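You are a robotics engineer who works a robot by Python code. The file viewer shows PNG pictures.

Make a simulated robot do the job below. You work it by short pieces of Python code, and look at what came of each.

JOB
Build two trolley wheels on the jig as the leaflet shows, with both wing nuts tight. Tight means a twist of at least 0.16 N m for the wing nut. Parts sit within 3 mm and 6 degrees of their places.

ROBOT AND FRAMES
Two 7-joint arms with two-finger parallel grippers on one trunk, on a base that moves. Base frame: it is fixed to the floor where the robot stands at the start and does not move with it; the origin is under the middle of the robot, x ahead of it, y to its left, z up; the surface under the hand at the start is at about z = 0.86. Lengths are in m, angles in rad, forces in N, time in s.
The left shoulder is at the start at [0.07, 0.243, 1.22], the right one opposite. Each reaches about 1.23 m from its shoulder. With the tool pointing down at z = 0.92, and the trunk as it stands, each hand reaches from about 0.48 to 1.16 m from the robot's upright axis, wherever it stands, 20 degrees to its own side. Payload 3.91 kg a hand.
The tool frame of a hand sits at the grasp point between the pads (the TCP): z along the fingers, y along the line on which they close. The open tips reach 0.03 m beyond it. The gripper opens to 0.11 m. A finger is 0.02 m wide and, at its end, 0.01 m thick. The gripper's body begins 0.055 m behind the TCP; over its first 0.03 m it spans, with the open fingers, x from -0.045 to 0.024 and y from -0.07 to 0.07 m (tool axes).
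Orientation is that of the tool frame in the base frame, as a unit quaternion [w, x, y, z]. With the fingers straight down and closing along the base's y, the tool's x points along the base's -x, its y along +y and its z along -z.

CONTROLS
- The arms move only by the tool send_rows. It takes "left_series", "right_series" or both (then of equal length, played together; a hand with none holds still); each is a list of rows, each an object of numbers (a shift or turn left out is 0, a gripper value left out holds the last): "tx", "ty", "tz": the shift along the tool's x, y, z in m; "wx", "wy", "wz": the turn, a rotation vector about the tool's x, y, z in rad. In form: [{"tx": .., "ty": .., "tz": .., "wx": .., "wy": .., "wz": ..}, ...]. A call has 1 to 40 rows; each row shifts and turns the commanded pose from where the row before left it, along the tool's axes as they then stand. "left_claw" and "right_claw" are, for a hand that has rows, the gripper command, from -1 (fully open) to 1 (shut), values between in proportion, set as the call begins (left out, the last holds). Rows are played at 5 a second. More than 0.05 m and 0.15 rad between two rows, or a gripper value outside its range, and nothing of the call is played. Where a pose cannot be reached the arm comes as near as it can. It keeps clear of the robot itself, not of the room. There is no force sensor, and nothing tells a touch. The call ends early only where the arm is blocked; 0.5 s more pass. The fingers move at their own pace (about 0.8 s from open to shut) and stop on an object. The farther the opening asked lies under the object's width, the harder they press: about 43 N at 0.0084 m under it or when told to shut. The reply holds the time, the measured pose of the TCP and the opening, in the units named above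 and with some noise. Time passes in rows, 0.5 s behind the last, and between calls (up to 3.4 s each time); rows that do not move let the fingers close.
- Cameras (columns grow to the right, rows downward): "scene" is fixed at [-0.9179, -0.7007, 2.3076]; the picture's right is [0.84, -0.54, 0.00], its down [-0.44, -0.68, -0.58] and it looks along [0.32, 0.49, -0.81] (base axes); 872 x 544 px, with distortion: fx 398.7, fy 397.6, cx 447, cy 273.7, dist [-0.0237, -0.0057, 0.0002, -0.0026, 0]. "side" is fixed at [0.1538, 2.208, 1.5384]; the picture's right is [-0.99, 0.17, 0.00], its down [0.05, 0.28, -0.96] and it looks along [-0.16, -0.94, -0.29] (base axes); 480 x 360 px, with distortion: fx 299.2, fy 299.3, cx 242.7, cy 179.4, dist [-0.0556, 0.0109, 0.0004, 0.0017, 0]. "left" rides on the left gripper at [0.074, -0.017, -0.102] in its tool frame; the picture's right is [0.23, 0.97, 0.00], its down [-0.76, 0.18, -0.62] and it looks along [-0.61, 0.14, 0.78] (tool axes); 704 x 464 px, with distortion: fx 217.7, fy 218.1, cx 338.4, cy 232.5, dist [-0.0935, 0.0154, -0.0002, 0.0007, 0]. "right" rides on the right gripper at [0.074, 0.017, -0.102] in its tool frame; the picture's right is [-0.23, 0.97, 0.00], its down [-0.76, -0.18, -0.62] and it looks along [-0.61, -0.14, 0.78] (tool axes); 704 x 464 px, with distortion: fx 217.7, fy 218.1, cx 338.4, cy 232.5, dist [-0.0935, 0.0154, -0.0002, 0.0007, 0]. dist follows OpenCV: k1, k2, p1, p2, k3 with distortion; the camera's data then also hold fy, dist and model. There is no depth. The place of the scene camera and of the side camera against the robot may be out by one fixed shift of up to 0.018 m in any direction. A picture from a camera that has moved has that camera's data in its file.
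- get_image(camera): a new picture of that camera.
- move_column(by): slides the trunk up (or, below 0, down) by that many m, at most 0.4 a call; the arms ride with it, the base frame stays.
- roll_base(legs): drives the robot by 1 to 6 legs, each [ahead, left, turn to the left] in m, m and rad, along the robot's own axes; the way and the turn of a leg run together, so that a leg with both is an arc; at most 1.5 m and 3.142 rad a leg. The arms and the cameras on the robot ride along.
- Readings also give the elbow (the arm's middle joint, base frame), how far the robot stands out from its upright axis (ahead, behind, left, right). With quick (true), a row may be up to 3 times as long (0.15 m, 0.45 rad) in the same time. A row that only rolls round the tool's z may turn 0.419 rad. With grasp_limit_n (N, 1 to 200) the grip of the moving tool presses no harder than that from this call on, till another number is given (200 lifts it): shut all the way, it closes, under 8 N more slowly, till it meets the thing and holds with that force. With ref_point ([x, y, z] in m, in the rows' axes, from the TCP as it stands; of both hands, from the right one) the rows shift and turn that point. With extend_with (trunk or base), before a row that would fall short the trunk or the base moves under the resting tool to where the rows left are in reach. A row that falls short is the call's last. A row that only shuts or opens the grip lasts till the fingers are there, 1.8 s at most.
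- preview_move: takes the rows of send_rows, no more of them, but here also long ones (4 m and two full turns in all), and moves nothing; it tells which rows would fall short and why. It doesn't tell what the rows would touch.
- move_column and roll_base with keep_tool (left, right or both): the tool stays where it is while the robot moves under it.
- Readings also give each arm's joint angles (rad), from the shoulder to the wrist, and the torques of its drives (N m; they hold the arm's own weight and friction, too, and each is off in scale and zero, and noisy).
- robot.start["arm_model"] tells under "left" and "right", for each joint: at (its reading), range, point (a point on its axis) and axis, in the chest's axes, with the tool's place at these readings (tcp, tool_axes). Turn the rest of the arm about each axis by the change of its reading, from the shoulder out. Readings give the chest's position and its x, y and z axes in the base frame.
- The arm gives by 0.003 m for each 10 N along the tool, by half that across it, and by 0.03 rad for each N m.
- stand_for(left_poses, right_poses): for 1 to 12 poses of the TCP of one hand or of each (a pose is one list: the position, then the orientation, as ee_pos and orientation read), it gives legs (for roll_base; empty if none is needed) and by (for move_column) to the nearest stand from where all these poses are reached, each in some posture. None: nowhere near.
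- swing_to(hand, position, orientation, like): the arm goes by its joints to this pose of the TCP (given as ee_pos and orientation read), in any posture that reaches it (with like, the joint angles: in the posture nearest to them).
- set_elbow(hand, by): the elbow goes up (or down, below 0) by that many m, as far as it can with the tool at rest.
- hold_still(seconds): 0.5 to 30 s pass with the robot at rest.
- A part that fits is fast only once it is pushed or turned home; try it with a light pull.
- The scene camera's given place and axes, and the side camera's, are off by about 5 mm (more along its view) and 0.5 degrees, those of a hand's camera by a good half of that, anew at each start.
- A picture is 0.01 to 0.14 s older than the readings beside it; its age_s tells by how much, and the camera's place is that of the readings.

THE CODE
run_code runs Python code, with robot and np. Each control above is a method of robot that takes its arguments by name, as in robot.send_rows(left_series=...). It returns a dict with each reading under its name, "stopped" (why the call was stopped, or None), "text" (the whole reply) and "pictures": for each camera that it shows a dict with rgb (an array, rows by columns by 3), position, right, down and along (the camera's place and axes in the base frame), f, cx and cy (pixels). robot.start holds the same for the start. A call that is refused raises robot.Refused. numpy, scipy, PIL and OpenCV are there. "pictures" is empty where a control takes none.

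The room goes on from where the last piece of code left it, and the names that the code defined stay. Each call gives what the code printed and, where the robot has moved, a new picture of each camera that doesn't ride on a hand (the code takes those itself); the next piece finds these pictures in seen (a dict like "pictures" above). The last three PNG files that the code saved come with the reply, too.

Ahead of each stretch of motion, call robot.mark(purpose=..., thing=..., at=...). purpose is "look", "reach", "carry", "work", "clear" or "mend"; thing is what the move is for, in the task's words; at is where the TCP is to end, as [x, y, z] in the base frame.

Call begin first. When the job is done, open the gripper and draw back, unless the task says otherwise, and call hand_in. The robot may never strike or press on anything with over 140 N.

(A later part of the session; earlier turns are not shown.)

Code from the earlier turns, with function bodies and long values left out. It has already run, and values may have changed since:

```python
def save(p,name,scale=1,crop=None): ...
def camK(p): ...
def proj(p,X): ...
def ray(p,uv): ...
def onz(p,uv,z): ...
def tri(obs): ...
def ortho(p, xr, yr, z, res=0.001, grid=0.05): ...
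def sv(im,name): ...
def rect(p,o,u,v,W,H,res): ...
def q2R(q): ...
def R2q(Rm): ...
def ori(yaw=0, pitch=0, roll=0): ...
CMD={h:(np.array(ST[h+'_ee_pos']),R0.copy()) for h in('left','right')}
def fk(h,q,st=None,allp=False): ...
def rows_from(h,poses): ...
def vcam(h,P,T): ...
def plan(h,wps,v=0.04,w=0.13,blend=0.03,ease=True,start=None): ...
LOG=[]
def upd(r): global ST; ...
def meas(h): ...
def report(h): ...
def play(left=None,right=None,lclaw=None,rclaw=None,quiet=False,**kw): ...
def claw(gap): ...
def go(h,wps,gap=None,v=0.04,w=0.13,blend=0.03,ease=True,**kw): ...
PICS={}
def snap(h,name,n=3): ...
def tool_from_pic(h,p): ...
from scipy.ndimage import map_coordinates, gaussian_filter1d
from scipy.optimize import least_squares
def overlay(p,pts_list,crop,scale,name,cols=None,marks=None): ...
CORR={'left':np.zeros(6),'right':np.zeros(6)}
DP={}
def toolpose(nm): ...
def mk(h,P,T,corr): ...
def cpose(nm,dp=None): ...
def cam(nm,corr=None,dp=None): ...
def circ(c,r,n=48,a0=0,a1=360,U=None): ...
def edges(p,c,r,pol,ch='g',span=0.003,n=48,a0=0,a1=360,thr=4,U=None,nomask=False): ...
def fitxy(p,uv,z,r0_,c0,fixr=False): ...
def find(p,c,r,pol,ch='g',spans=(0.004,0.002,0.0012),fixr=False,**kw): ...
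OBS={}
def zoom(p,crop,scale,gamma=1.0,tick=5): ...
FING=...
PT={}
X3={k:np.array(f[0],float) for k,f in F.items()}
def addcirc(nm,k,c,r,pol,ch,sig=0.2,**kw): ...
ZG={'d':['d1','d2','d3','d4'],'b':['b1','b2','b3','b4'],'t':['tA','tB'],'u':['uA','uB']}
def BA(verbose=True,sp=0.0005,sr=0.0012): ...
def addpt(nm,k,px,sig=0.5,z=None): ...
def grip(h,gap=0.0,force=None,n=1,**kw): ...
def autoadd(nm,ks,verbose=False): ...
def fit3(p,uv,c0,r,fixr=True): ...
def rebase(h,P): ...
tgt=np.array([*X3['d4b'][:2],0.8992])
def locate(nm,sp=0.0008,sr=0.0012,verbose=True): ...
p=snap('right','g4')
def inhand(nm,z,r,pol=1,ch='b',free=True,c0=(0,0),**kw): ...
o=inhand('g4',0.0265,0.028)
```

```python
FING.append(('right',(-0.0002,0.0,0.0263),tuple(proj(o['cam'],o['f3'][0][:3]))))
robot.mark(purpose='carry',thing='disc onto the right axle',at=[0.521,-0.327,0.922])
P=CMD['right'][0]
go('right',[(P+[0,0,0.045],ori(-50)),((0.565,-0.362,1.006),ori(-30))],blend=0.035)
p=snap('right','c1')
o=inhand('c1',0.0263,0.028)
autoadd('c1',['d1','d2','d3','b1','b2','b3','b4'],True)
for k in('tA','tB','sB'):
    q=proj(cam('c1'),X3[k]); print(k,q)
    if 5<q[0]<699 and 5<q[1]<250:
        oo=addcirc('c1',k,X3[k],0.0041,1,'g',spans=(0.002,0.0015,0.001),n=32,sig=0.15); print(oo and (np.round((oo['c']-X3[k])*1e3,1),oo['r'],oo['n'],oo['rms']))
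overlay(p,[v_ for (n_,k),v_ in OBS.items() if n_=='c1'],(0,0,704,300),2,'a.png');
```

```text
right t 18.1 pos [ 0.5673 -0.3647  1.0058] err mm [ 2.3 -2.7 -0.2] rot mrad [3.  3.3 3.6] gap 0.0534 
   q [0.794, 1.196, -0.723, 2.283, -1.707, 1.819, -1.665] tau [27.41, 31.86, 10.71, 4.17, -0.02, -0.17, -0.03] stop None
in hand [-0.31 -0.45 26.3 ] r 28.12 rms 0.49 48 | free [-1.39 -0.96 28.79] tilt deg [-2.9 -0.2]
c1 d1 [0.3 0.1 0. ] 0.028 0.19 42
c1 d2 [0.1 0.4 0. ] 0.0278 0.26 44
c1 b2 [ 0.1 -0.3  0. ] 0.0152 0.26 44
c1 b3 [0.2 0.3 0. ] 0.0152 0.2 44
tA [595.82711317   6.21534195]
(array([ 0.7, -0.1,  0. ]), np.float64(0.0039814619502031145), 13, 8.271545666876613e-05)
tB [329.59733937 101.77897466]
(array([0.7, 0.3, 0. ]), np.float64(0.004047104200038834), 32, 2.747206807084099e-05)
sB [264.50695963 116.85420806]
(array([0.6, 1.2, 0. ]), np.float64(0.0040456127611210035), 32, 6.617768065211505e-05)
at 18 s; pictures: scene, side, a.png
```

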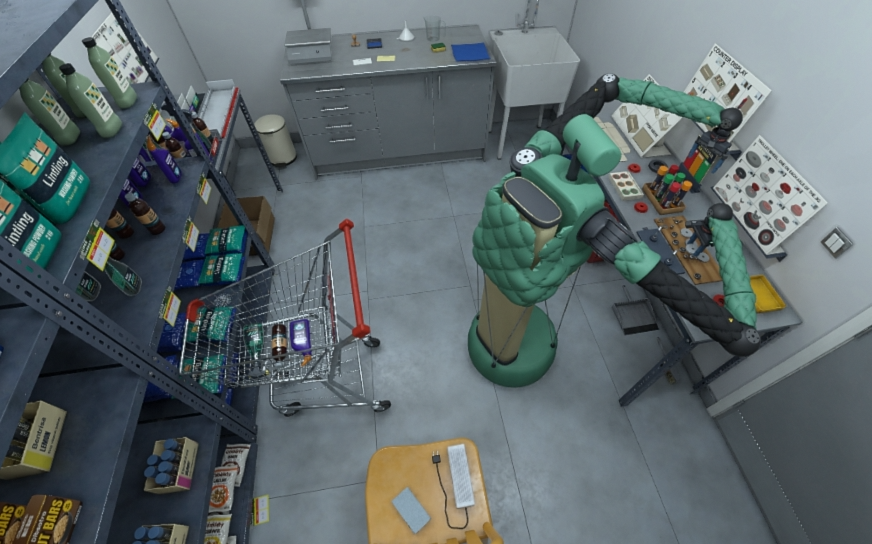

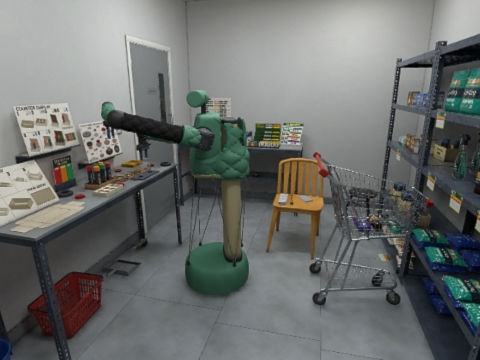

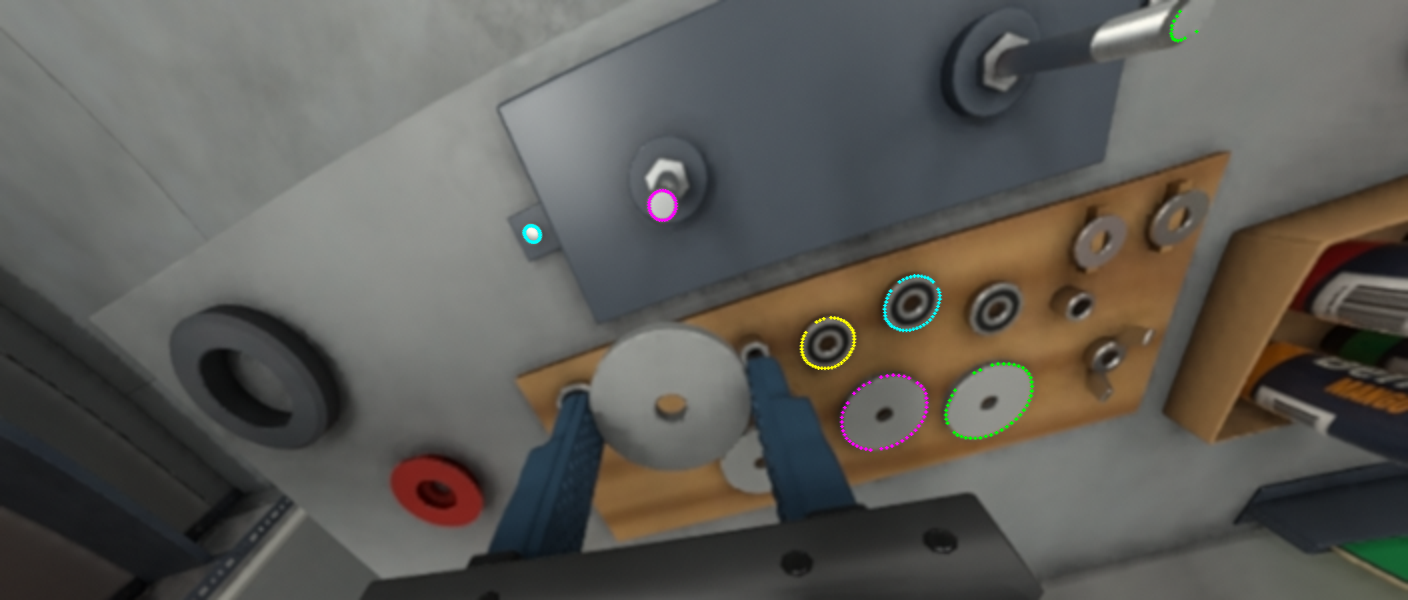

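```python
PT['c1','tA']=(PT['c1','tA'][0],0.5)
BA(); print(cpose('c1')[0],CMD['right'][0])
for n in('g4','c1'): o=inhand(n,0.0263,0.0055,pol=-1,spans=(0.002,0.0015,0.001),n=36)
sv(np.hstack([zoom(PICS[n],(280,145,390,245),7,tick=10) for n in('g4','c1')]),'a.png')
```

```text
c1 dp [-0.4 -0.2  0.4 -0.2 -0.2  0.3] rms px 0.09 {}
g1c dp [-0.2 -0.4 -0.4 -0.1  0.1 -0. ] rms px 0.18 {}
g1o dp [ 0.1 -0.1  0.5  0.6 -0.1 -0.7] rms px 0.20 {}
g2 dp [ 0.7  0.4  0.   0.1 -0.2 -0.4] rms px 0.25 {'c1': [-0.2, -0.8]}
g3 dp [-0.   0.9 -0.6  0.  -0.2 -0.1] rms px 0.06 {}
l0 dp [ 0.  -0.3 -0.1 -0.2 -0.1  0.2] rms px 0.17 {'w1': [-0.1, -0.6]}
r0 dp [ 0.2  0.2 -0.1  0.1 -0.2  1.1] rms px 0.20 {'c1': [0.3, 0.6], 'c2': [0.6, 0.2]}
v1 dp [-0.5  0.4  0.3  0.3  0.7  0.3] rms px 0.25 {'c2': [-0.6, -0.3], 'w1': [0.6, 0.1], 'w2': [0.9, 0.3]}
v2 dp [ 0.2 -0.7 -0.  -0.7 -0.2 -1.1] rms px 0.21 {'b1': [0.6, 0.7]}
right corr [  1.48   1.9   -0.08   1.85  -4.26 -10.22] finger res [[-0.4, -0.1], [0.6, 1.2], [-0.2, -0.5], [-0.4, 0.4], [0.1, -0.1], [0.8, 1.0], [-0.7, -0.6], [0.6, -0.1]]
left corr [-3.9   1.07  6.22  1.45 -3.32 -0.5 ] finger res [[0.4, -0.8], [-0.0, 1.1], [0.4, -0.8], [-1.2, 0.9]]
sd corr [0.31 0.26 0.35 1.27 1.69 1.79 0.48 0.41 0.42 1.98 2.43 2.12]
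b1 [ 0.6878 -0.23    0.8743] [0.5 0.4 0.5]
b2 [ 0.6523 -0.2664  0.8747] [0.5 0.4 0.5]
b3 [ 0.6415 -0.3145  0.8745] [0.4 0.3 0.5]
b4 [ 0.5734 -0.4504  0.8746] [0.3 0.3 0.5]
c1 [ 0.5347 -0.4724  0.8635] [0.4 0.4 0.8]
c2 [ 0.6926 -0.1036  0.8636] [0.8 0.8 0.8]
c3 [ 0.6823 -0.5352  0.8636] [0.7 0.8 0.8]
d1 [ 0.7478 -0.2542  0.8728] [0.6 0.4 0.6]
d2 [ 0.7091 -0.3117  0.8728] [0.5 0.4 0.6]
d3 [ 0.6876 -0.394   0.8728] [0.4 0.3 0.6]
d4 [ 0.6427 -0.4516  0.8728] [0.4 0.3 0.6]
d4b [ 0.6734 -0.4655  0.8728] [0.4 0.4 0.6]
n1 [ 0.6437 -0.3652  0.8749] [0.4 0.4 0.9]
n2 [ 0.7651 -0.1823  0.8749] [0.8 0.8 0.8]
p1 [ 0.6167 -0.3491  0.8799] [0.5 0.5 0.8]
p2 [ 0.7133 -0.1921  0.8799] [0.7 0.7 0.8]
sB [ 0.491  -0.3954  0.8644] [0.4 0.4 0.9]
tA [ 0.578  -0.1946  0.9625] [0.6 0.7 0.8]
tB [ 0.5213 -0.3269  0.9625] [0.4 0.4 0.7]
uA [ 0.8121 -0.4421  0.8719] [0.7 0.8 0.7]
uB [ 0.548  -0.5935  0.8719] [0.4 0.5 0.7]
w1 [ 0.6864 -0.1726  0.8762] [0.7 0.7 0.7]
w2 [ 0.7025 -0.1356  0.8763] [0.8 0.8 0.7]
[ 0.56714277 -0.36507666  1.00651901] [ 0.565 -0.362  1.006]
in hand [-0.47 -0.5  26.3 ] r 5.47 rms 0.08 35 | free [-0.6  -0.54 26.53] tilt deg [0.6 0.1]
in hand [-0.19 -0.41 26.3 ] r 5.63 rms 0.18 35 | free [ 1.3  -0.06 23.83] tilt deg [-1.4  1.1]
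at 18 s; pictures: a.png
```

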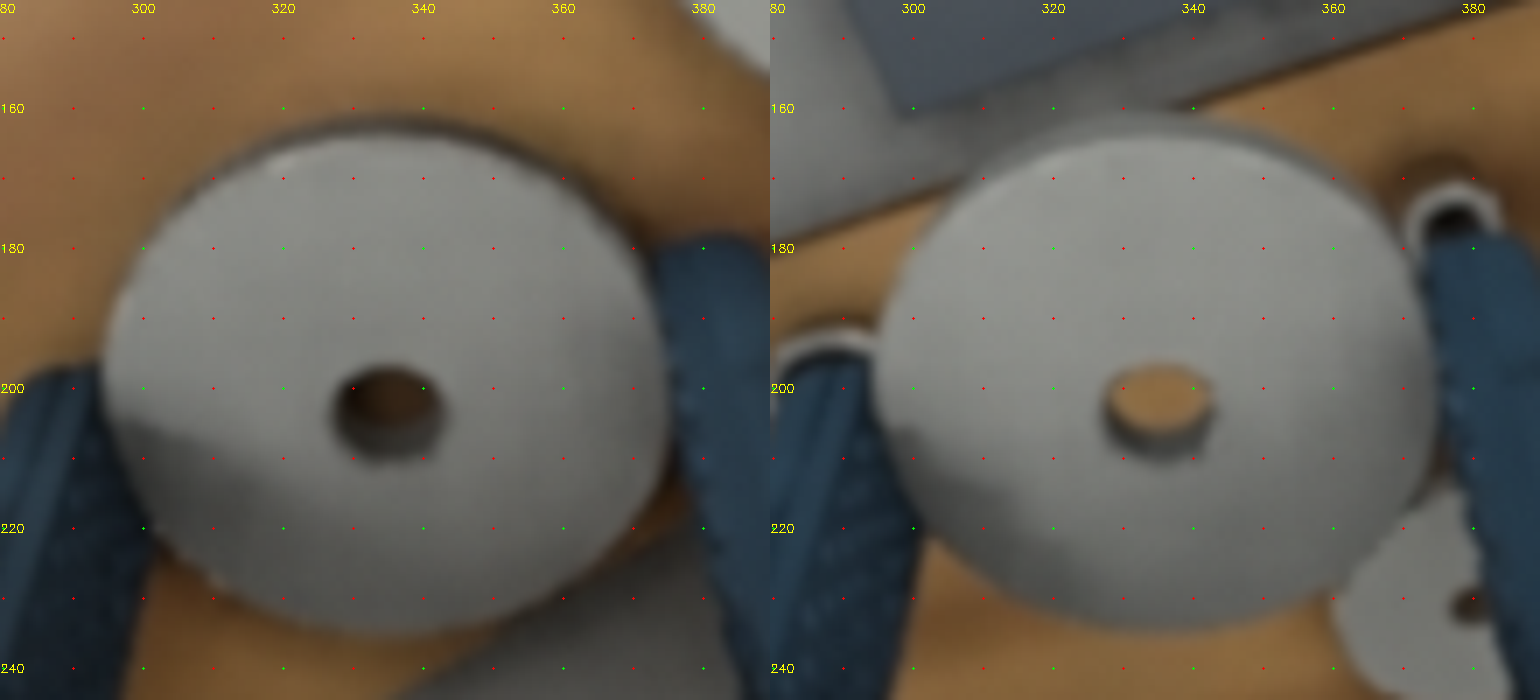

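```python
rebase('right',cpose('c1')[0])
HELD={}
HELD['right']=inhand('g4',0.0263,0.028)['c']
def over(h,ax,T,z):
    c=HELD[h]; P=np.array([*X3[ax][:2],0.])-T@np.array([c[0],c[1],0]); P[2]=z; return P
T=ori(-30)
go('right',[(over('right','tB',T,1.000),T)],v=0.025)
def marks(nm,ks,tips=('tA','tB','sB'),verbose=False):
    autoadd(nm,ks,verbose)
    for k in tips:
        q=proj(cam(nm),X3[k])
        if 10<q[0]<694 and 10<q[1]<250:
            o=find(cam(nm),X3[k],0.0041,1,'g',spans=(0.002,0.0015,0.001),n=32,thr=8)
            if o and o['n']>=26 and o['rms']<0.00025 and abs(o['r']-0.0041)<0.0005 and np.linalg.norm(o['c']-X3[k])<0.003:
                PT[nm,k]=(proj(cam(nm),o['c']),0.2); OBS[nm,k]=o['uv']
                if verbose: print(nm,k,np.round((o['c']-X3[k])*1e3,1),round(o['r'],4))
def offset(nm,ax,zb):
    P,T=cpose(nm); h=PICS[nm]['hand']; c=HELD[h]; B=P+T@np.array([c[0],c[1],zb]); e=B-X3[ax]
    print('part bottom minus axle tip, mm',np.round(e*1e3,2)); return e
p=snap('right','h1'); marks('h1',['d1','d2','d3','b1','b2','b3','b4'],('tA','sB'),True); locate('h1'); e=offset('h1','tB',0.0335)
overlay(p,[v_ for (n_,k),v_ in OBS.items() if n_=='h1']+[proj(cam('h1'),circ([*X3['tB'][:2],0.881],0.018))],(0,0,704,300),2,'a.png');
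```

```text
in hand [-0.2  -0.39 26.3 ] r 28.06 rms 0.11 56 | free [-0.12 -0.37 26.21] tilt deg [-0.3 -0. ]
right t 19.2 pos [ 0.5196 -0.3244  0.9977] err mm [-1.7  2.  -2.3] rot mrad [1.6 5.8 3.6] gap 0.0534 
   q [0.775, 1.175, -0.738, 2.4, -1.712, 1.826, -1.536] tau [25.83, 32.19, 10.0, 2.9, -0.05, -0.19, -0.25] stop None
h1 d1 [-2.3  0.8  0. ] 0.0279 0.38 34
h1 b2 [-1.8  0.4  0. ] 0.0153 0.28 40
h1 located by ['d1', 'b2'] dp [ 0.7 -0.4  0.6 -0.  -0.4 -0.3] -> [ 0.5197 -0.3243  0.9988]
part bottom minus axle tip, mm [-1.78  2.27  2.8 ]
at 19 s; pictures: scene, side, a.png
```

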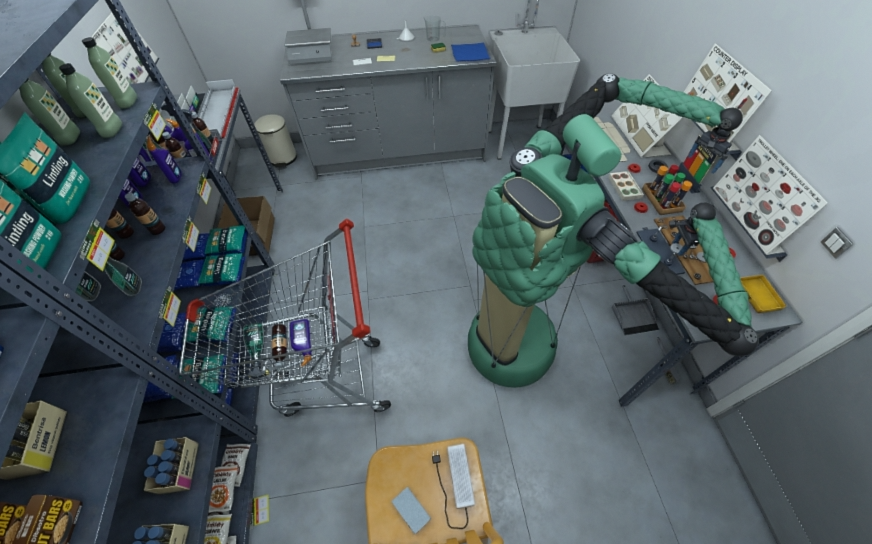

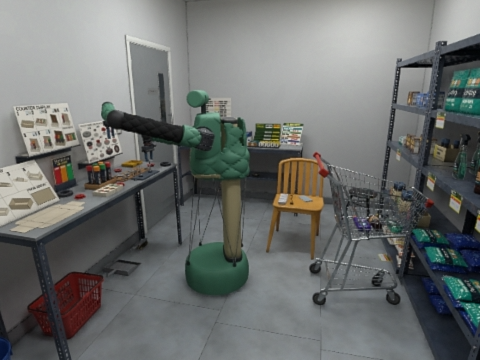

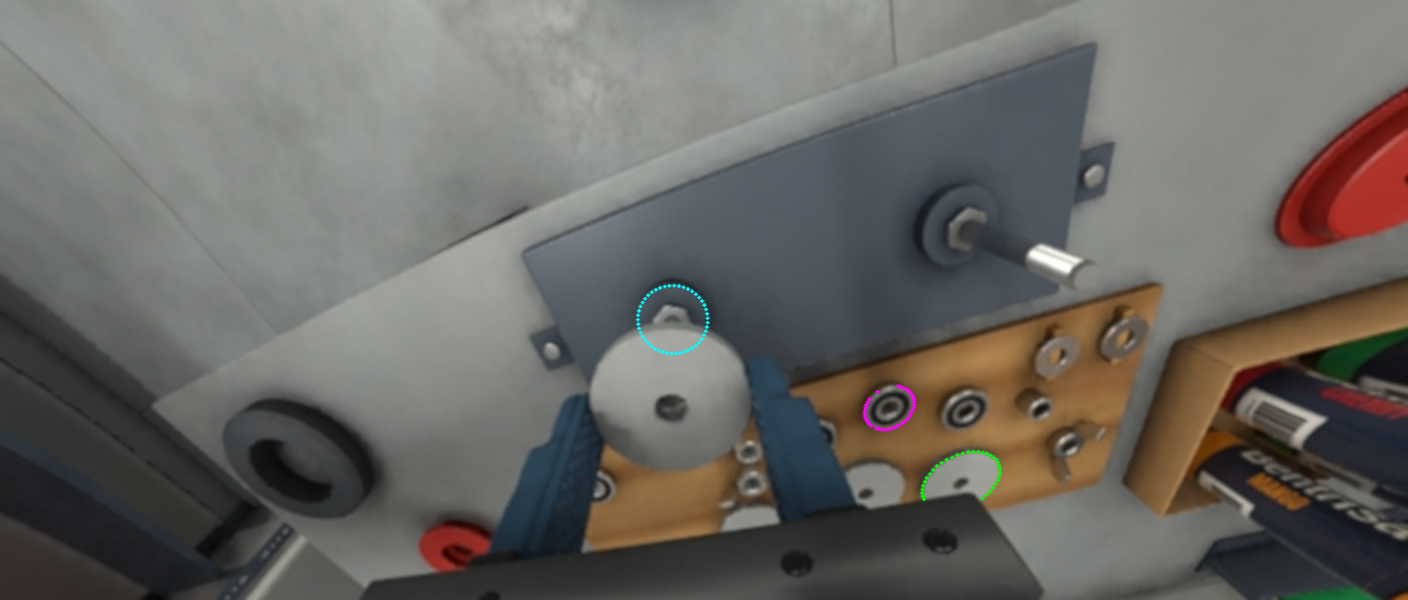

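```python
c=cam('h1')
a=overlay(c,[proj(c,circ(X3['tB'],0.004,24))],(315,185,355,225),15,None)
b=overlay(c,[proj(c,circ(X3['tA'],0.004,24))],(520,115,560,155),15,None)
d=overlay(c,[proj(c,circ(X3['sB'],0.004,24))],(255,155,295,195),15,None)
sv(np.hstack([a,b,d]),'a.png')
p=snap('right','h1b'); print(toolpose('h1b')[0],tool_from_pic('right',p)[0],tool_from_pic('right',PICS['h1'])[0])
```

```text
[ 0.51904759 -0.32388211  0.99820375] [ 0.51849518 -0.32336423  0.9987075 ] [ 0.51849518 -0.32336423  0.9987075 ]
at 19 s; pictures: a.png
```

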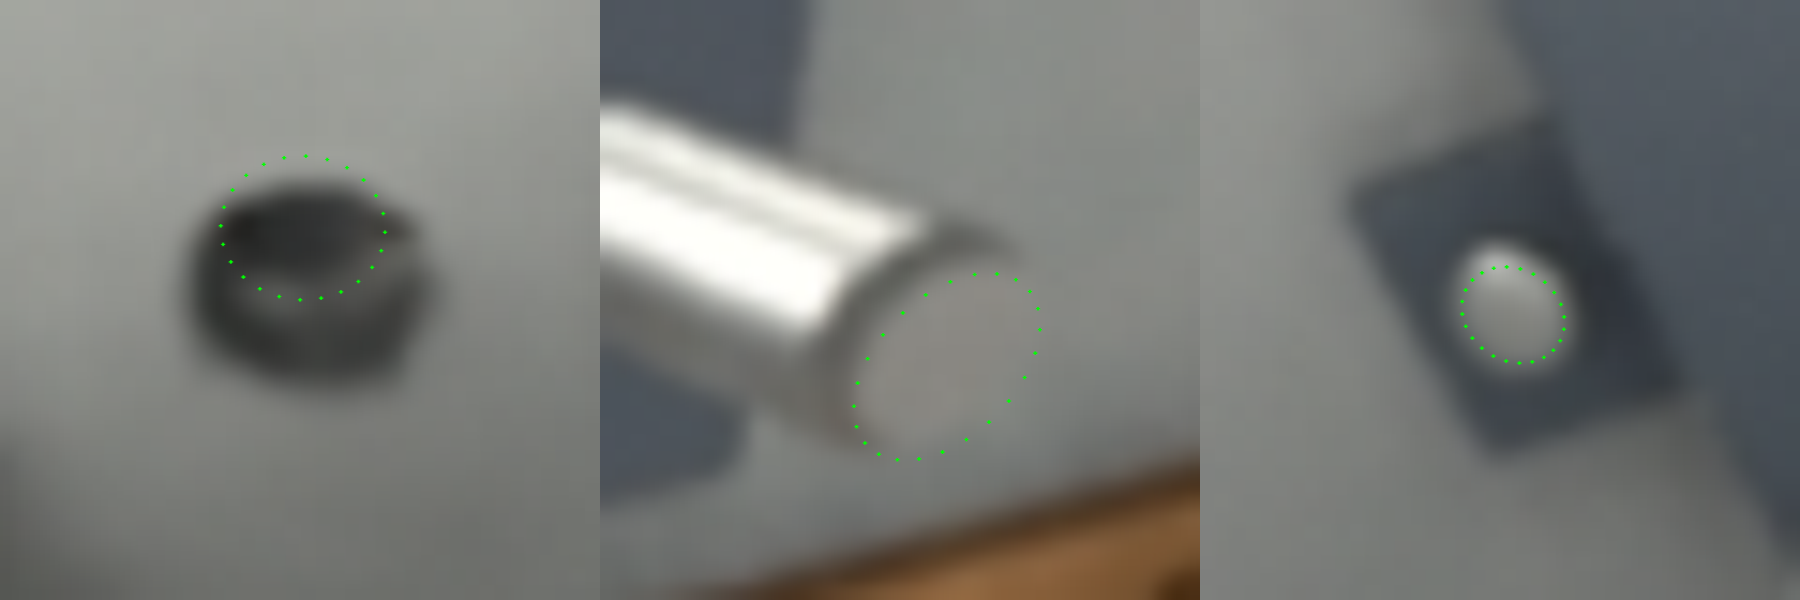

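```python
rebase('right',cpose('h1')[0])
go('right',[(CMD['right'][0]-[e[0],e[1],0.0005],T)])
p=snap('right','h2'); marks('h2',['d1','d2','d3','b1','b2','b3','b4'],('tA','sB'),True); locate('h2'); e=offset('h2','tB',0.0335)
def holeview(nm,ax,other=None,name='a.png'):
    c=cam(nm); q=np.round(proj(c,X3[ax])).astype(int)
    a=overlay(c,[proj(c,circ(X3[ax],0.004,24))],(q[0]-25,q[1]-22,q[0]+25,q[1]+28),12,None)
    b=overlay(c,[v_ for (n_,k),v_ in OBS.items() if n_==nm],(104,0,604,300),2,None)
    sv(np.hstack([a,b]),name)
holeview('h2','tB')
```

```text
right t 19.8 pos [ 0.5221 -0.3267  0.999 ] err mm [ 0.6 -0.1  0.7] rot mrad [3.  3.3 3.6] gap 0.0534 
   q [0.777, 1.176, -0.737, 2.395, -1.71, 1.824, -1.541] tau [26.31, 32.32, 10.15, 3.26, -0.02, -0.15, -0.06] stop None
h2 b2 [ 0.2 -0.3  0. ] 0.0153 0.27 43
h2 located by ['b2'] dp [-0.1  0.2 -0.1  0.1  0.   0.1] -> [ 0.522  -0.3264  0.9992]
part bottom minus axle tip, mm [0.57 0.15 3.18]
at 20 s; pictures: scene, side, a.png
```

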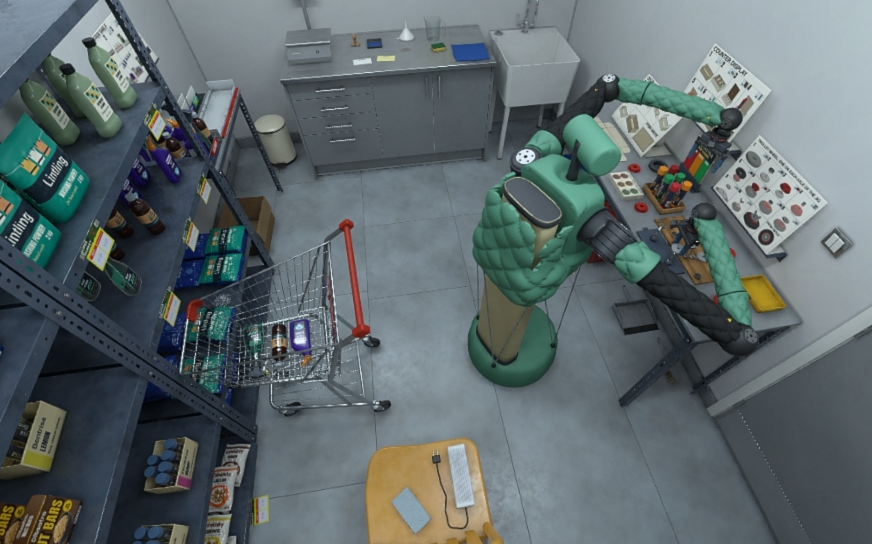

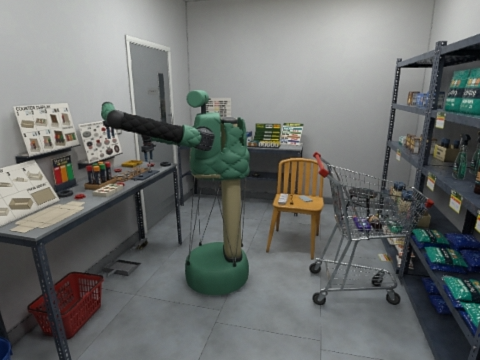

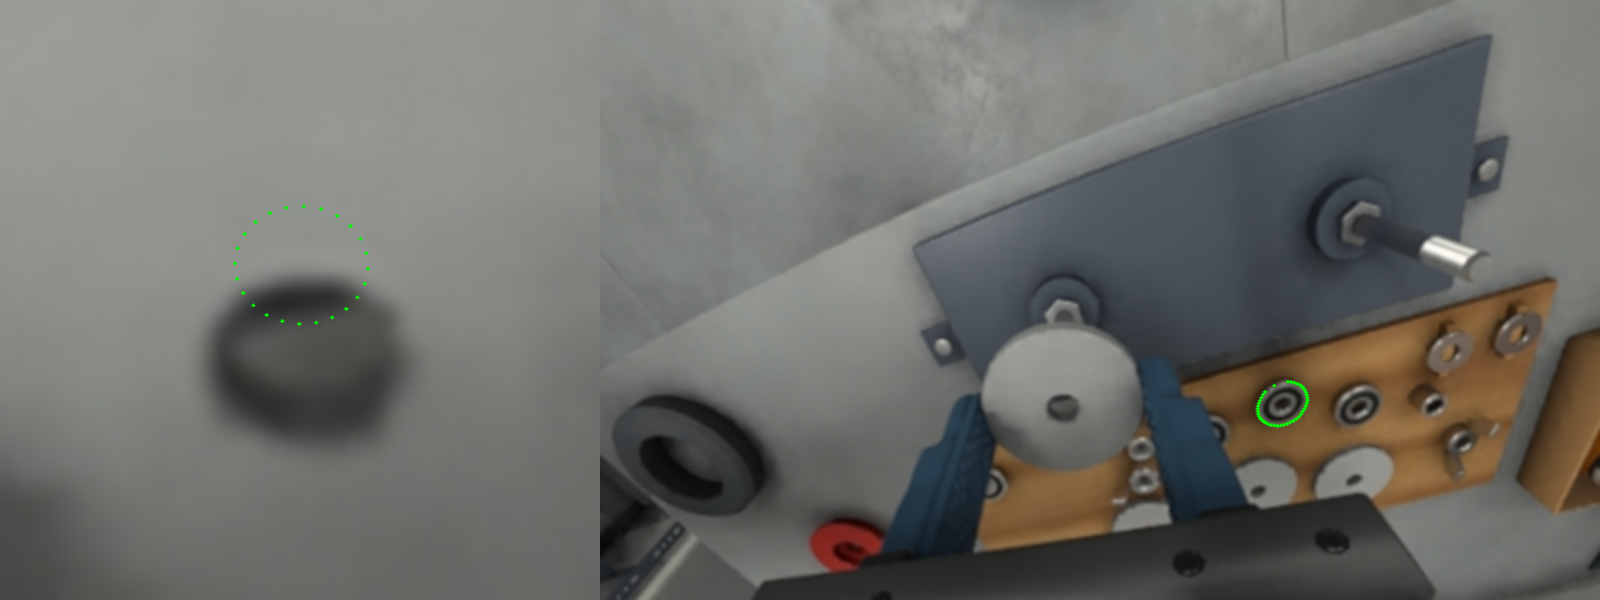

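```python
P=CMD['right'][0]+[-0.0003,0,0]
play(right=[(P-[0,0,0.004],T),(P-[0,0,0.008],T)])
p=snap('right','h3'); marks('h3',['d1','d2','d3','b1','b2','b3','b4'],('tA','sB'),True); locate('h3'); e=offset('h3','tB',0.0335); holeview('h3','tB')
```

```text
right t 20.6 pos [ 0.5207 -0.3264  0.9907] err mm [-0.5  0.2  0.4] rot mrad [3.  3.3 3.6] gap 0.0534 
   q [0.763, 1.18, -0.744, 2.396, -1.726, 1.812, -1.545] tau [25.8, 32.34, 10.41, 4.71, -0.08, -0.13, -0.09] stop None
h3 b2 [-0.8  0.3  0. ] 0.0154 0.26 43
h3 located by ['b2'] dp [ 0.4 -0.3  0.3 -0.  -0.2 -0.1] -> [ 0.521  -0.3264  0.9913]
part bottom minus axle tip, mm [-0.49  0.21 -4.7 ]
at 21 s; pictures: scene, side, a.png
```

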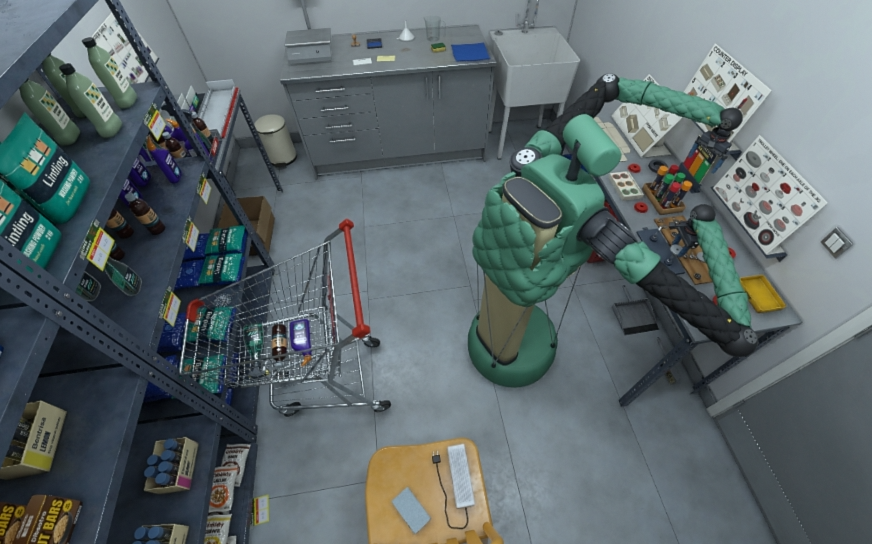

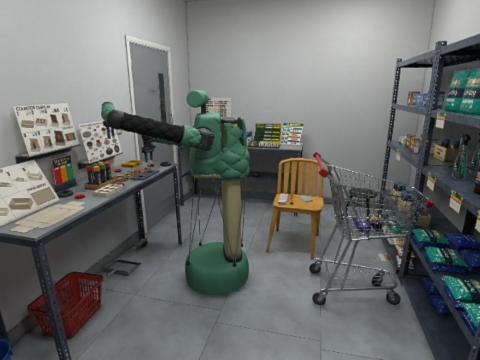

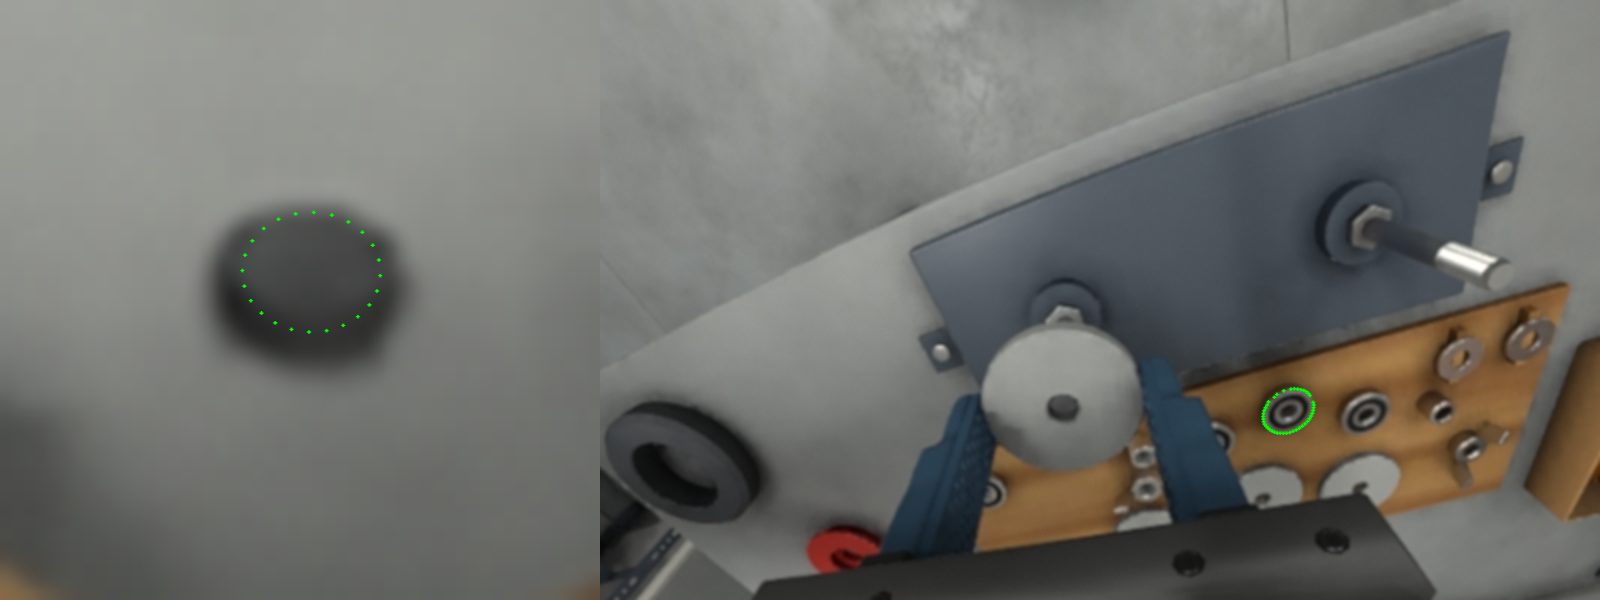

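```python
P=CMD['right'][0]
go('right',[((P[0]+0.0002,P[1],0.9215),T)],v=0.014)
p=snap('right','h4'); marks('h4',['d1','d2','d3','b1','b2','b3','b4'],('tA','sB'),True); locate('h4'); e=offset('h4','tB',0.0335)
o=inhand('h4',0.0263,0.028)
save(p,'a.png',2)
```

```text
right t 22.2 pos [ 0.5217 -0.3267  0.9209] err mm [ 0.3 -0.1 -0.6] rot mrad [3.  3.3 3.6] gap 0.0534 
   q [0.663, 1.185, -0.803, 2.37, -1.859, 1.712, -1.581] tau [25.24, 37.56, 10.68, 6.32, -0.11, 0.28, 0.01] stop None
h4 located by [] dp [0. 0. 0. 0. 0. 0.] -> [ 0.5215 -0.3267  0.9209]
part bottom minus axle tip, mm [-6.00e-02 -4.00e-02 -7.51e+01]
in hand [-0.33 -0.39 26.3 ] r 28.15 rms 0.18 47 | free [ 2.000e-02 -3.500e-01  2.571e+01] tilt deg [-0.3 -0.3]
at 22 s; pictures: scene, side, a.png
```

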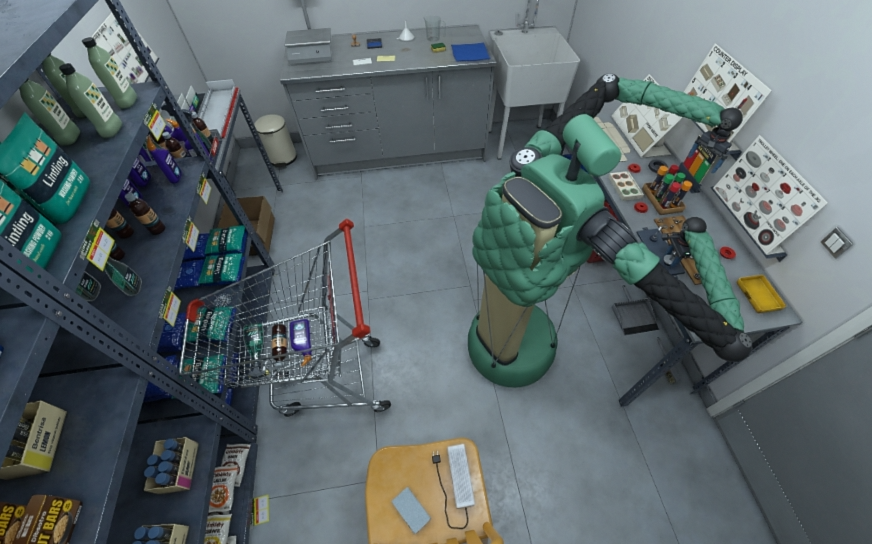

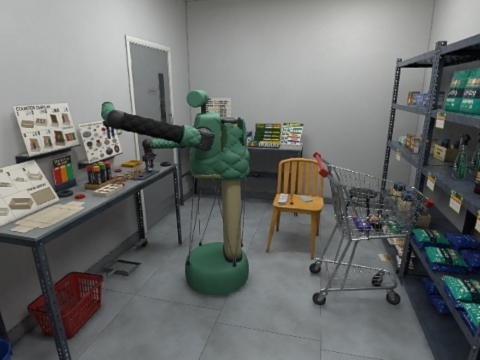

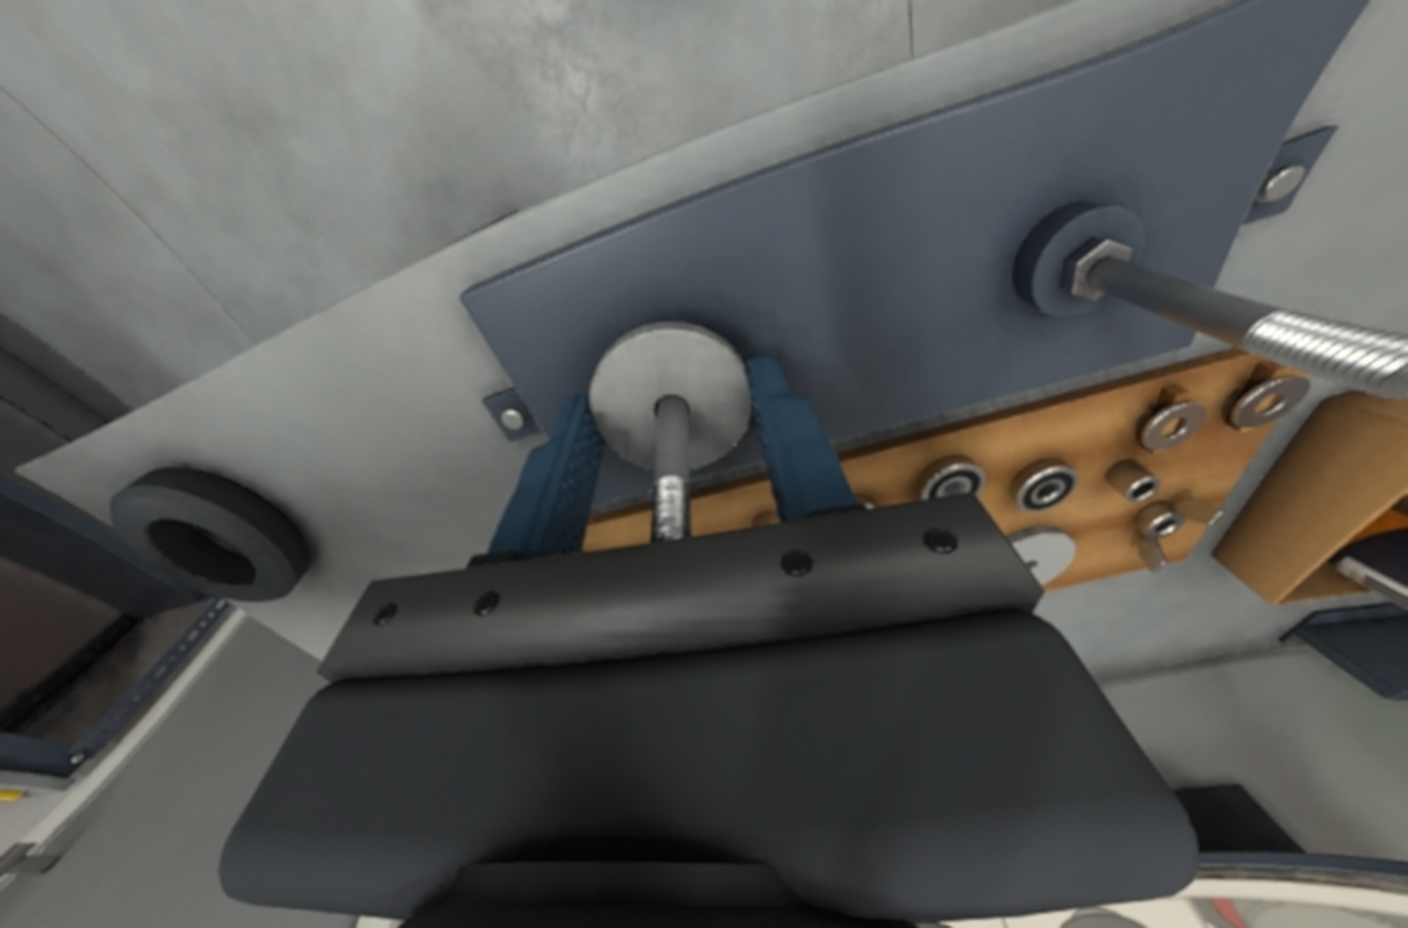

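```python
c=cam('h4'); ov=[proj(c,circ([*X3['tA'][:2],z],r,24)) for z,r in((0.869,0.018),(0.880,0.018),(0.887,0.0048),(0.939,0.005),(0.9615,0.005))]
overlay(c,ov,(495,90,704,215),7,'a.png');
zs=np.arange(0.93,0.963,0.0001); uv=proj(c,np.c_[np.full_like(zs,X3['tA'][0]),np.full_like(zs,X3['tA'][1]),zs]+np.array([-0.003,-0.004,0]))
pr=map_coordinates(c['rgb'].astype(float).mean(2),[uv[:,1],uv[:,0]],order=1)
from scipy.signal import find_peaks
print(np.round(zs[find_peaks(-pr,prominence=3)[0]],4))
```

```text
[0.9393 0.9421 0.9435 0.9451 0.9466 0.948  0.9495 0.9511 0.9526 0.954
 0.9556 0.9569 0.9585 0.9602]
at 22 s; pictures: a.png
```

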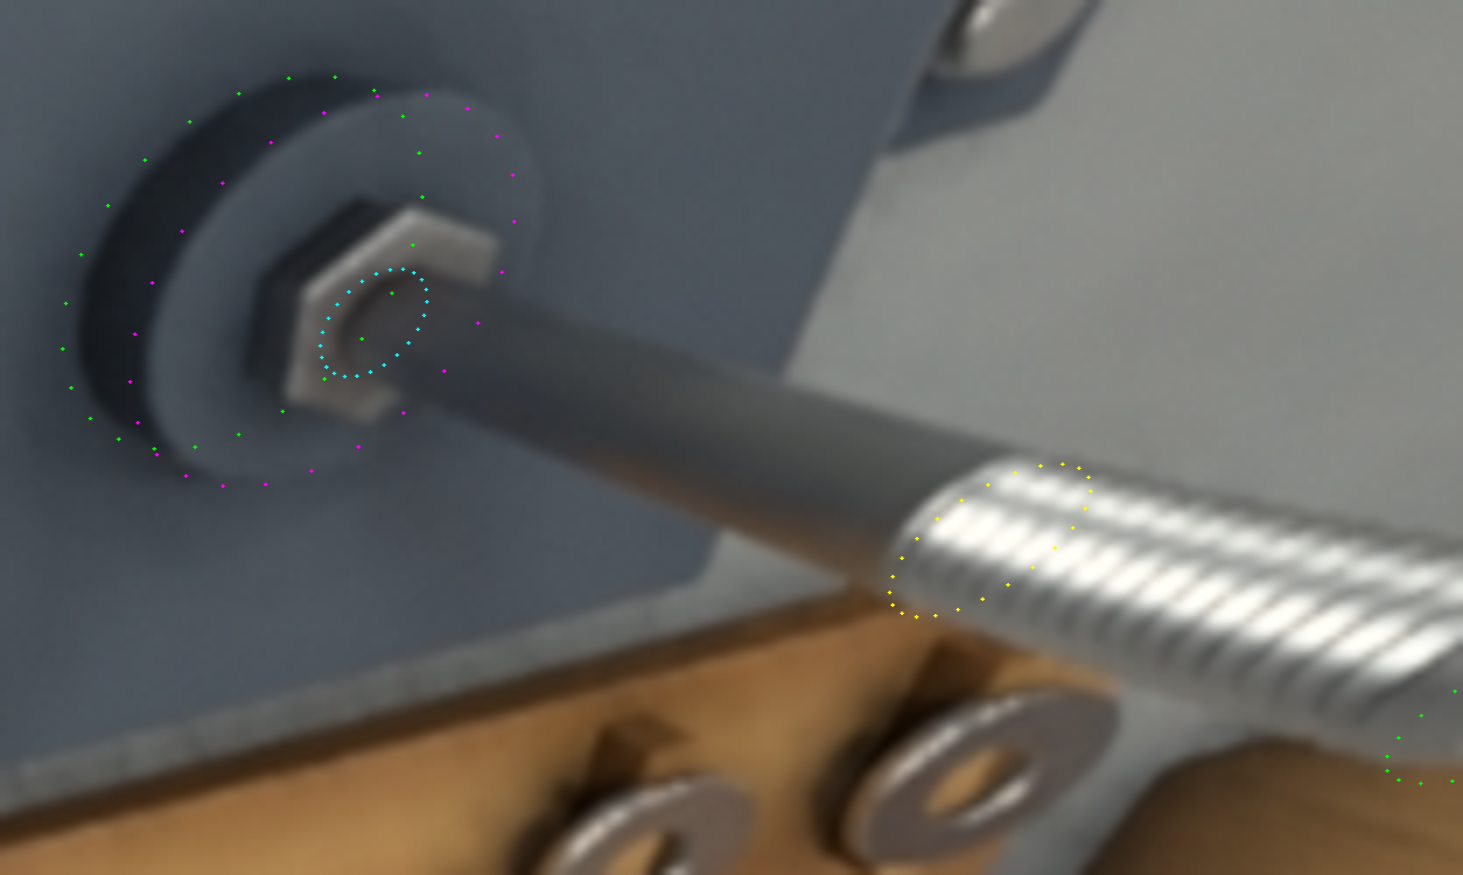

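```python
robot.mark(purpose='clear',thing='disc on the right axle',at=CMD['right'][0].tolist())
grip('right',0.066)
p=snap('right','h5')
c=cam('h5'); o=find(c,[*X3['tB'][:2],0.8945],0.028,1,'b',n=72); f3=fit3(c,o['uv'],o['c'],0.028); print(o['c'],o['r'],f3)
# static landmarks
sv(np.vstack([np.hstack([zoom(PICS[n],(x-20,y-20,x+20,y+20),8) for n,x,y in L_]) for L_ in 
 [[('h4',231,147),('h2',158,123+0),('h1',262,126),('c1',249,53),('r0',456,28)],[('h1',548,22),('r0',580,73),('h4',641,91),('h1',547,87),('l0',368,20)]]]),'a.png')
```

```text
right t 23.0 pos [ 0.5216 -0.3272  0.9213] err mm [ 0.2 -0.6 -0.2] rot mrad [-0.5 -1.9  1.6] gap 0.0654 
   q [0.663, 1.187, -0.803, 2.374, -1.866, 1.712, -1.58] tau [26.19, 33.99, 9.5, 6.7, -0.09, -0.05, -0.03] stop None
[ 0.52134996 -0.32710368  0.8945    ] 0.028175036132495727 (array([ 0.52102945, -0.32681318,  0.89518978, -0.00505562,  0.00099805]), np.float64(0.00014423978979802735))
at 23 s; pictures: scene, side, a.png
```

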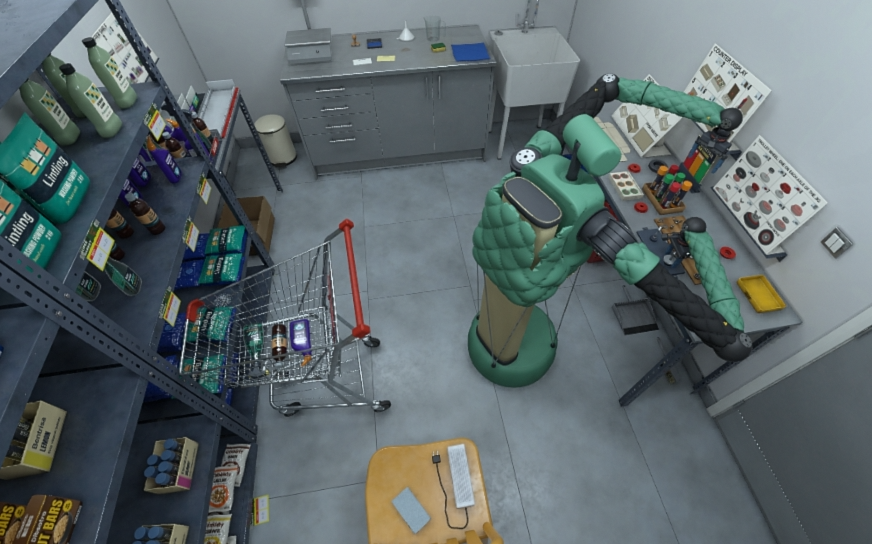

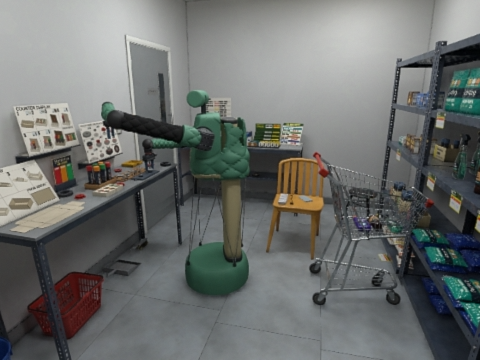

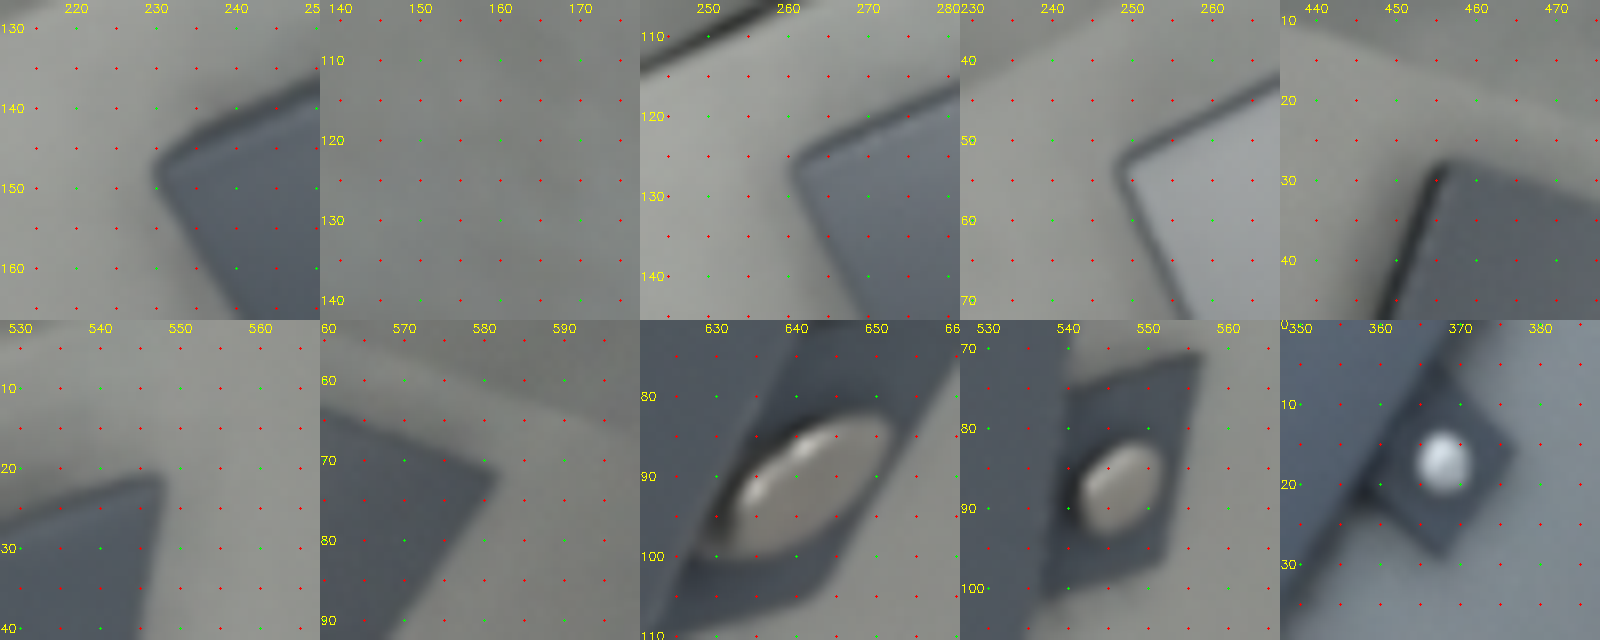

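```python
TIP=0.0335
def fwd(yaw): a=np.radians(yaw); return np.array([np.cos(a),np.sin(a),0])
def lat(yaw): a=np.radians(yaw); return np.array([-np.sin(a),np.cos(a),0])
LEFT_ON=set(['d1','d2','d3','b1','b2','b3','b4','p1','p2','n1','n2','w1','w2'])
RR={'d':0.028,'b':0.015,'p':0.008,'n':0.010,'w':0.013}
WING={}
def wingtips(k):
    a=WING[k]; return [X3[k][:2]+s*np.array([np.cos(a),np.sin(a)]) for s in np.linspace(-0.024,0.024,13)]
def clearance(k,yaw,gap,thick=0.011):
    c=X3[k][:2]; f=fwd(yaw)[:2]; l=lat(yaw)[:2]; best=(1,None)
    obs=[(j,X3[j][:2],RR[j[0]]) for j in LEFT_ON if j!=k]+[(j,q,0.002) for j in LEFT_ON if j!=k and j in WING for q in wingtips(j)]
    for j,q,r in obs:
        d=q-c; a=abs(d@f); b=abs(d@l); th=thick+(0.006 if j[0]=='n' and r<0.005 else 0)
        dd=np.hypot(max(a-0.01,0),max(gap/2-b,b-gap/2-th,0))-r
        if dd<best[0]: best=(dd,j)
    return best
# wing directions from the pictures
c=cam('v2'); c1=cam('v1')
w1=[tri([(c,a),(c1,b)])[0] for a,b in(((427,155),(377,171.8)),((472.5,167),(406.4,173)))]; w2=[tri([(c,a),(c1,b)])[0] for a,b in(((625.5,227.5),(539,192.6)),((586,249.7),(518,211.7)))]
print(w1,w2)
WING['n1']=np.arctan2(*(w1[1]-w1[0])[[1,0]]); WING['n2']=np.arctan2(*(w2[1]-w2[0])[[1,0]]); print(np.degrees(list(WING.values())))
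for k in sorted(LEFT_ON):
    if k[0]!='n': print(k,[(y,int(1e3*clearance(k,y,2*RR[k[0]]+0.014)[0])) for y in range(-90,31,10)])
def ringfind(p,c,span=0.003):
    """bearing top by both edges of its dark seal"""
    o=find(p,c,0.0122,-1,'g',spans=(span,0.0015,0.001),n=48,nomask=True); 
    if o is None: return None
    o2=find(p,o['c'],0.0083,1,'g',spans=(0.0015,0.001),n=48,nomask=True)
    if o2 is not None: o['c']=(o['c']+o2['c'])/2; o['r2']=o2['r']
    return o
for k in('b1','b2','b3','b4'):
    o=ringfind(cam('v2'),X3[k]); print(k,np.round((o['c']-X3[k])*1e3,2),o['r'],o['r2'],o['rms'])
```

```text
[array([ 0.6367016 , -0.38288429,  0.88660211]), array([ 0.65163756, -0.34777415,  0.88928537])] [array([ 0.75143992, -0.16839634,  0.88973665]), array([ 0.77800064, -0.19571212,  0.88862148])]
[ 66.95494761 -45.80292052]
b1 [(-90, 2), (-80, 4), (-70, 2), (-60, 1), (-50, 2), (-40, 2), (-30, 1), (-20, 2), (-10, 4), (0, 8), (10, 10), (20, 9), (30, 6)]
b2 [(-90, 11), (-80, 6), (-70, 2), (-60, 1), (-50, 2), (-40, 1), (-30, 0), (-20, 0), (-10, 1), (0, 0), (10, 0), (20, 3), (30, 8)]
b3 [(-90, 6), (-80, 5), (-70, 5), (-60, 1), (-50, 0), (-40, 1), (-30, 0), (-20, 0), (-10, 1), (0, -2), (10, -2), (20, -2), (30, -2)]
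b4 [(-90, 55), (-80, 50), (-70, 46), (-60, 45), (-50, 46), (-40, 46), (-30, 45), (-20, 46), (-10, 49), (0, 54), (10, 60), (20, 66), (30, 72)]
d1 [(-90, 4), (-80, 10), (-70, 4), (-60, -1), (-50, -5), (-40, -5), (-30, -4), (-20, -5), (-10, -2), (0, 2), (10, 10), (20, 16), (30, 15)]
d2 [(-90, 6), (-80, 5), (-70, 4), (-60, -1), (-50, -5), (-40, -5), (-30, -4), (-20, -5), (-10, -2), (0, 2), (10, 10), (20, 17), (30, 12)]
d3 [(-90, -1), (-80, 3), (-70, 12), (-60, 20), (-50, 17), (-40, 12), (-30, 10), (-20, 10), (-10, 10), (0, 10), (10, 12), (20, 7), (30, 2)]
p1 [(-90, -3), (-80, -1), (-70, 0), (-60, 0), (-50, 0), (-40, 1), (-30, 1), (-20, 0), (-10, 0), (0, 2), (10, 3), (20, 0), (30, -4)]
p2 [(-90, -3), (-80, 0), (-70, 4), (-60, 3), (-50, 3), (-40, 4), (-30, 4), (-20, 3), (-10, 2), (0, 3), (10, 0), (20, -4), (30, -7)]
w1 [(-90, 1), (-80, 5), (-70, 6), (-60, 1), (-50, -3), (-40, -5), (-30, -3), (-20, -3), (-10, -4), (0, -4), (10, 0), (20, 0), (30, -4)]
w2 [(-90, 14), (-80, 10), (-70, 6), (-60, 1), (-50, -3), (-40, -5), (-30, -3), (-20, -3), (-10, -4), (0, -4), (10, 0), (20, 4), (30, 9)]
b1 [0.25 0.42 0.  ] 0.01221485247552414 0.008178503544728275 6.529228753396194e-05
b2 [-0.09  0.05  0.  ] 0.012144822229777193 0.008307532305419134 0.00012024219028689287
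b3 [0.02 0.13 0.  ] 0.012119976934266193 0.00826742890807141 7.360539986424156e-05
b4 [-0.01 -0.04  0.  ] 0.012169523172982595 0.0082080727640411 3.651162354154685e-05
at 23 s; pictures: none, as the robot has not moved
```

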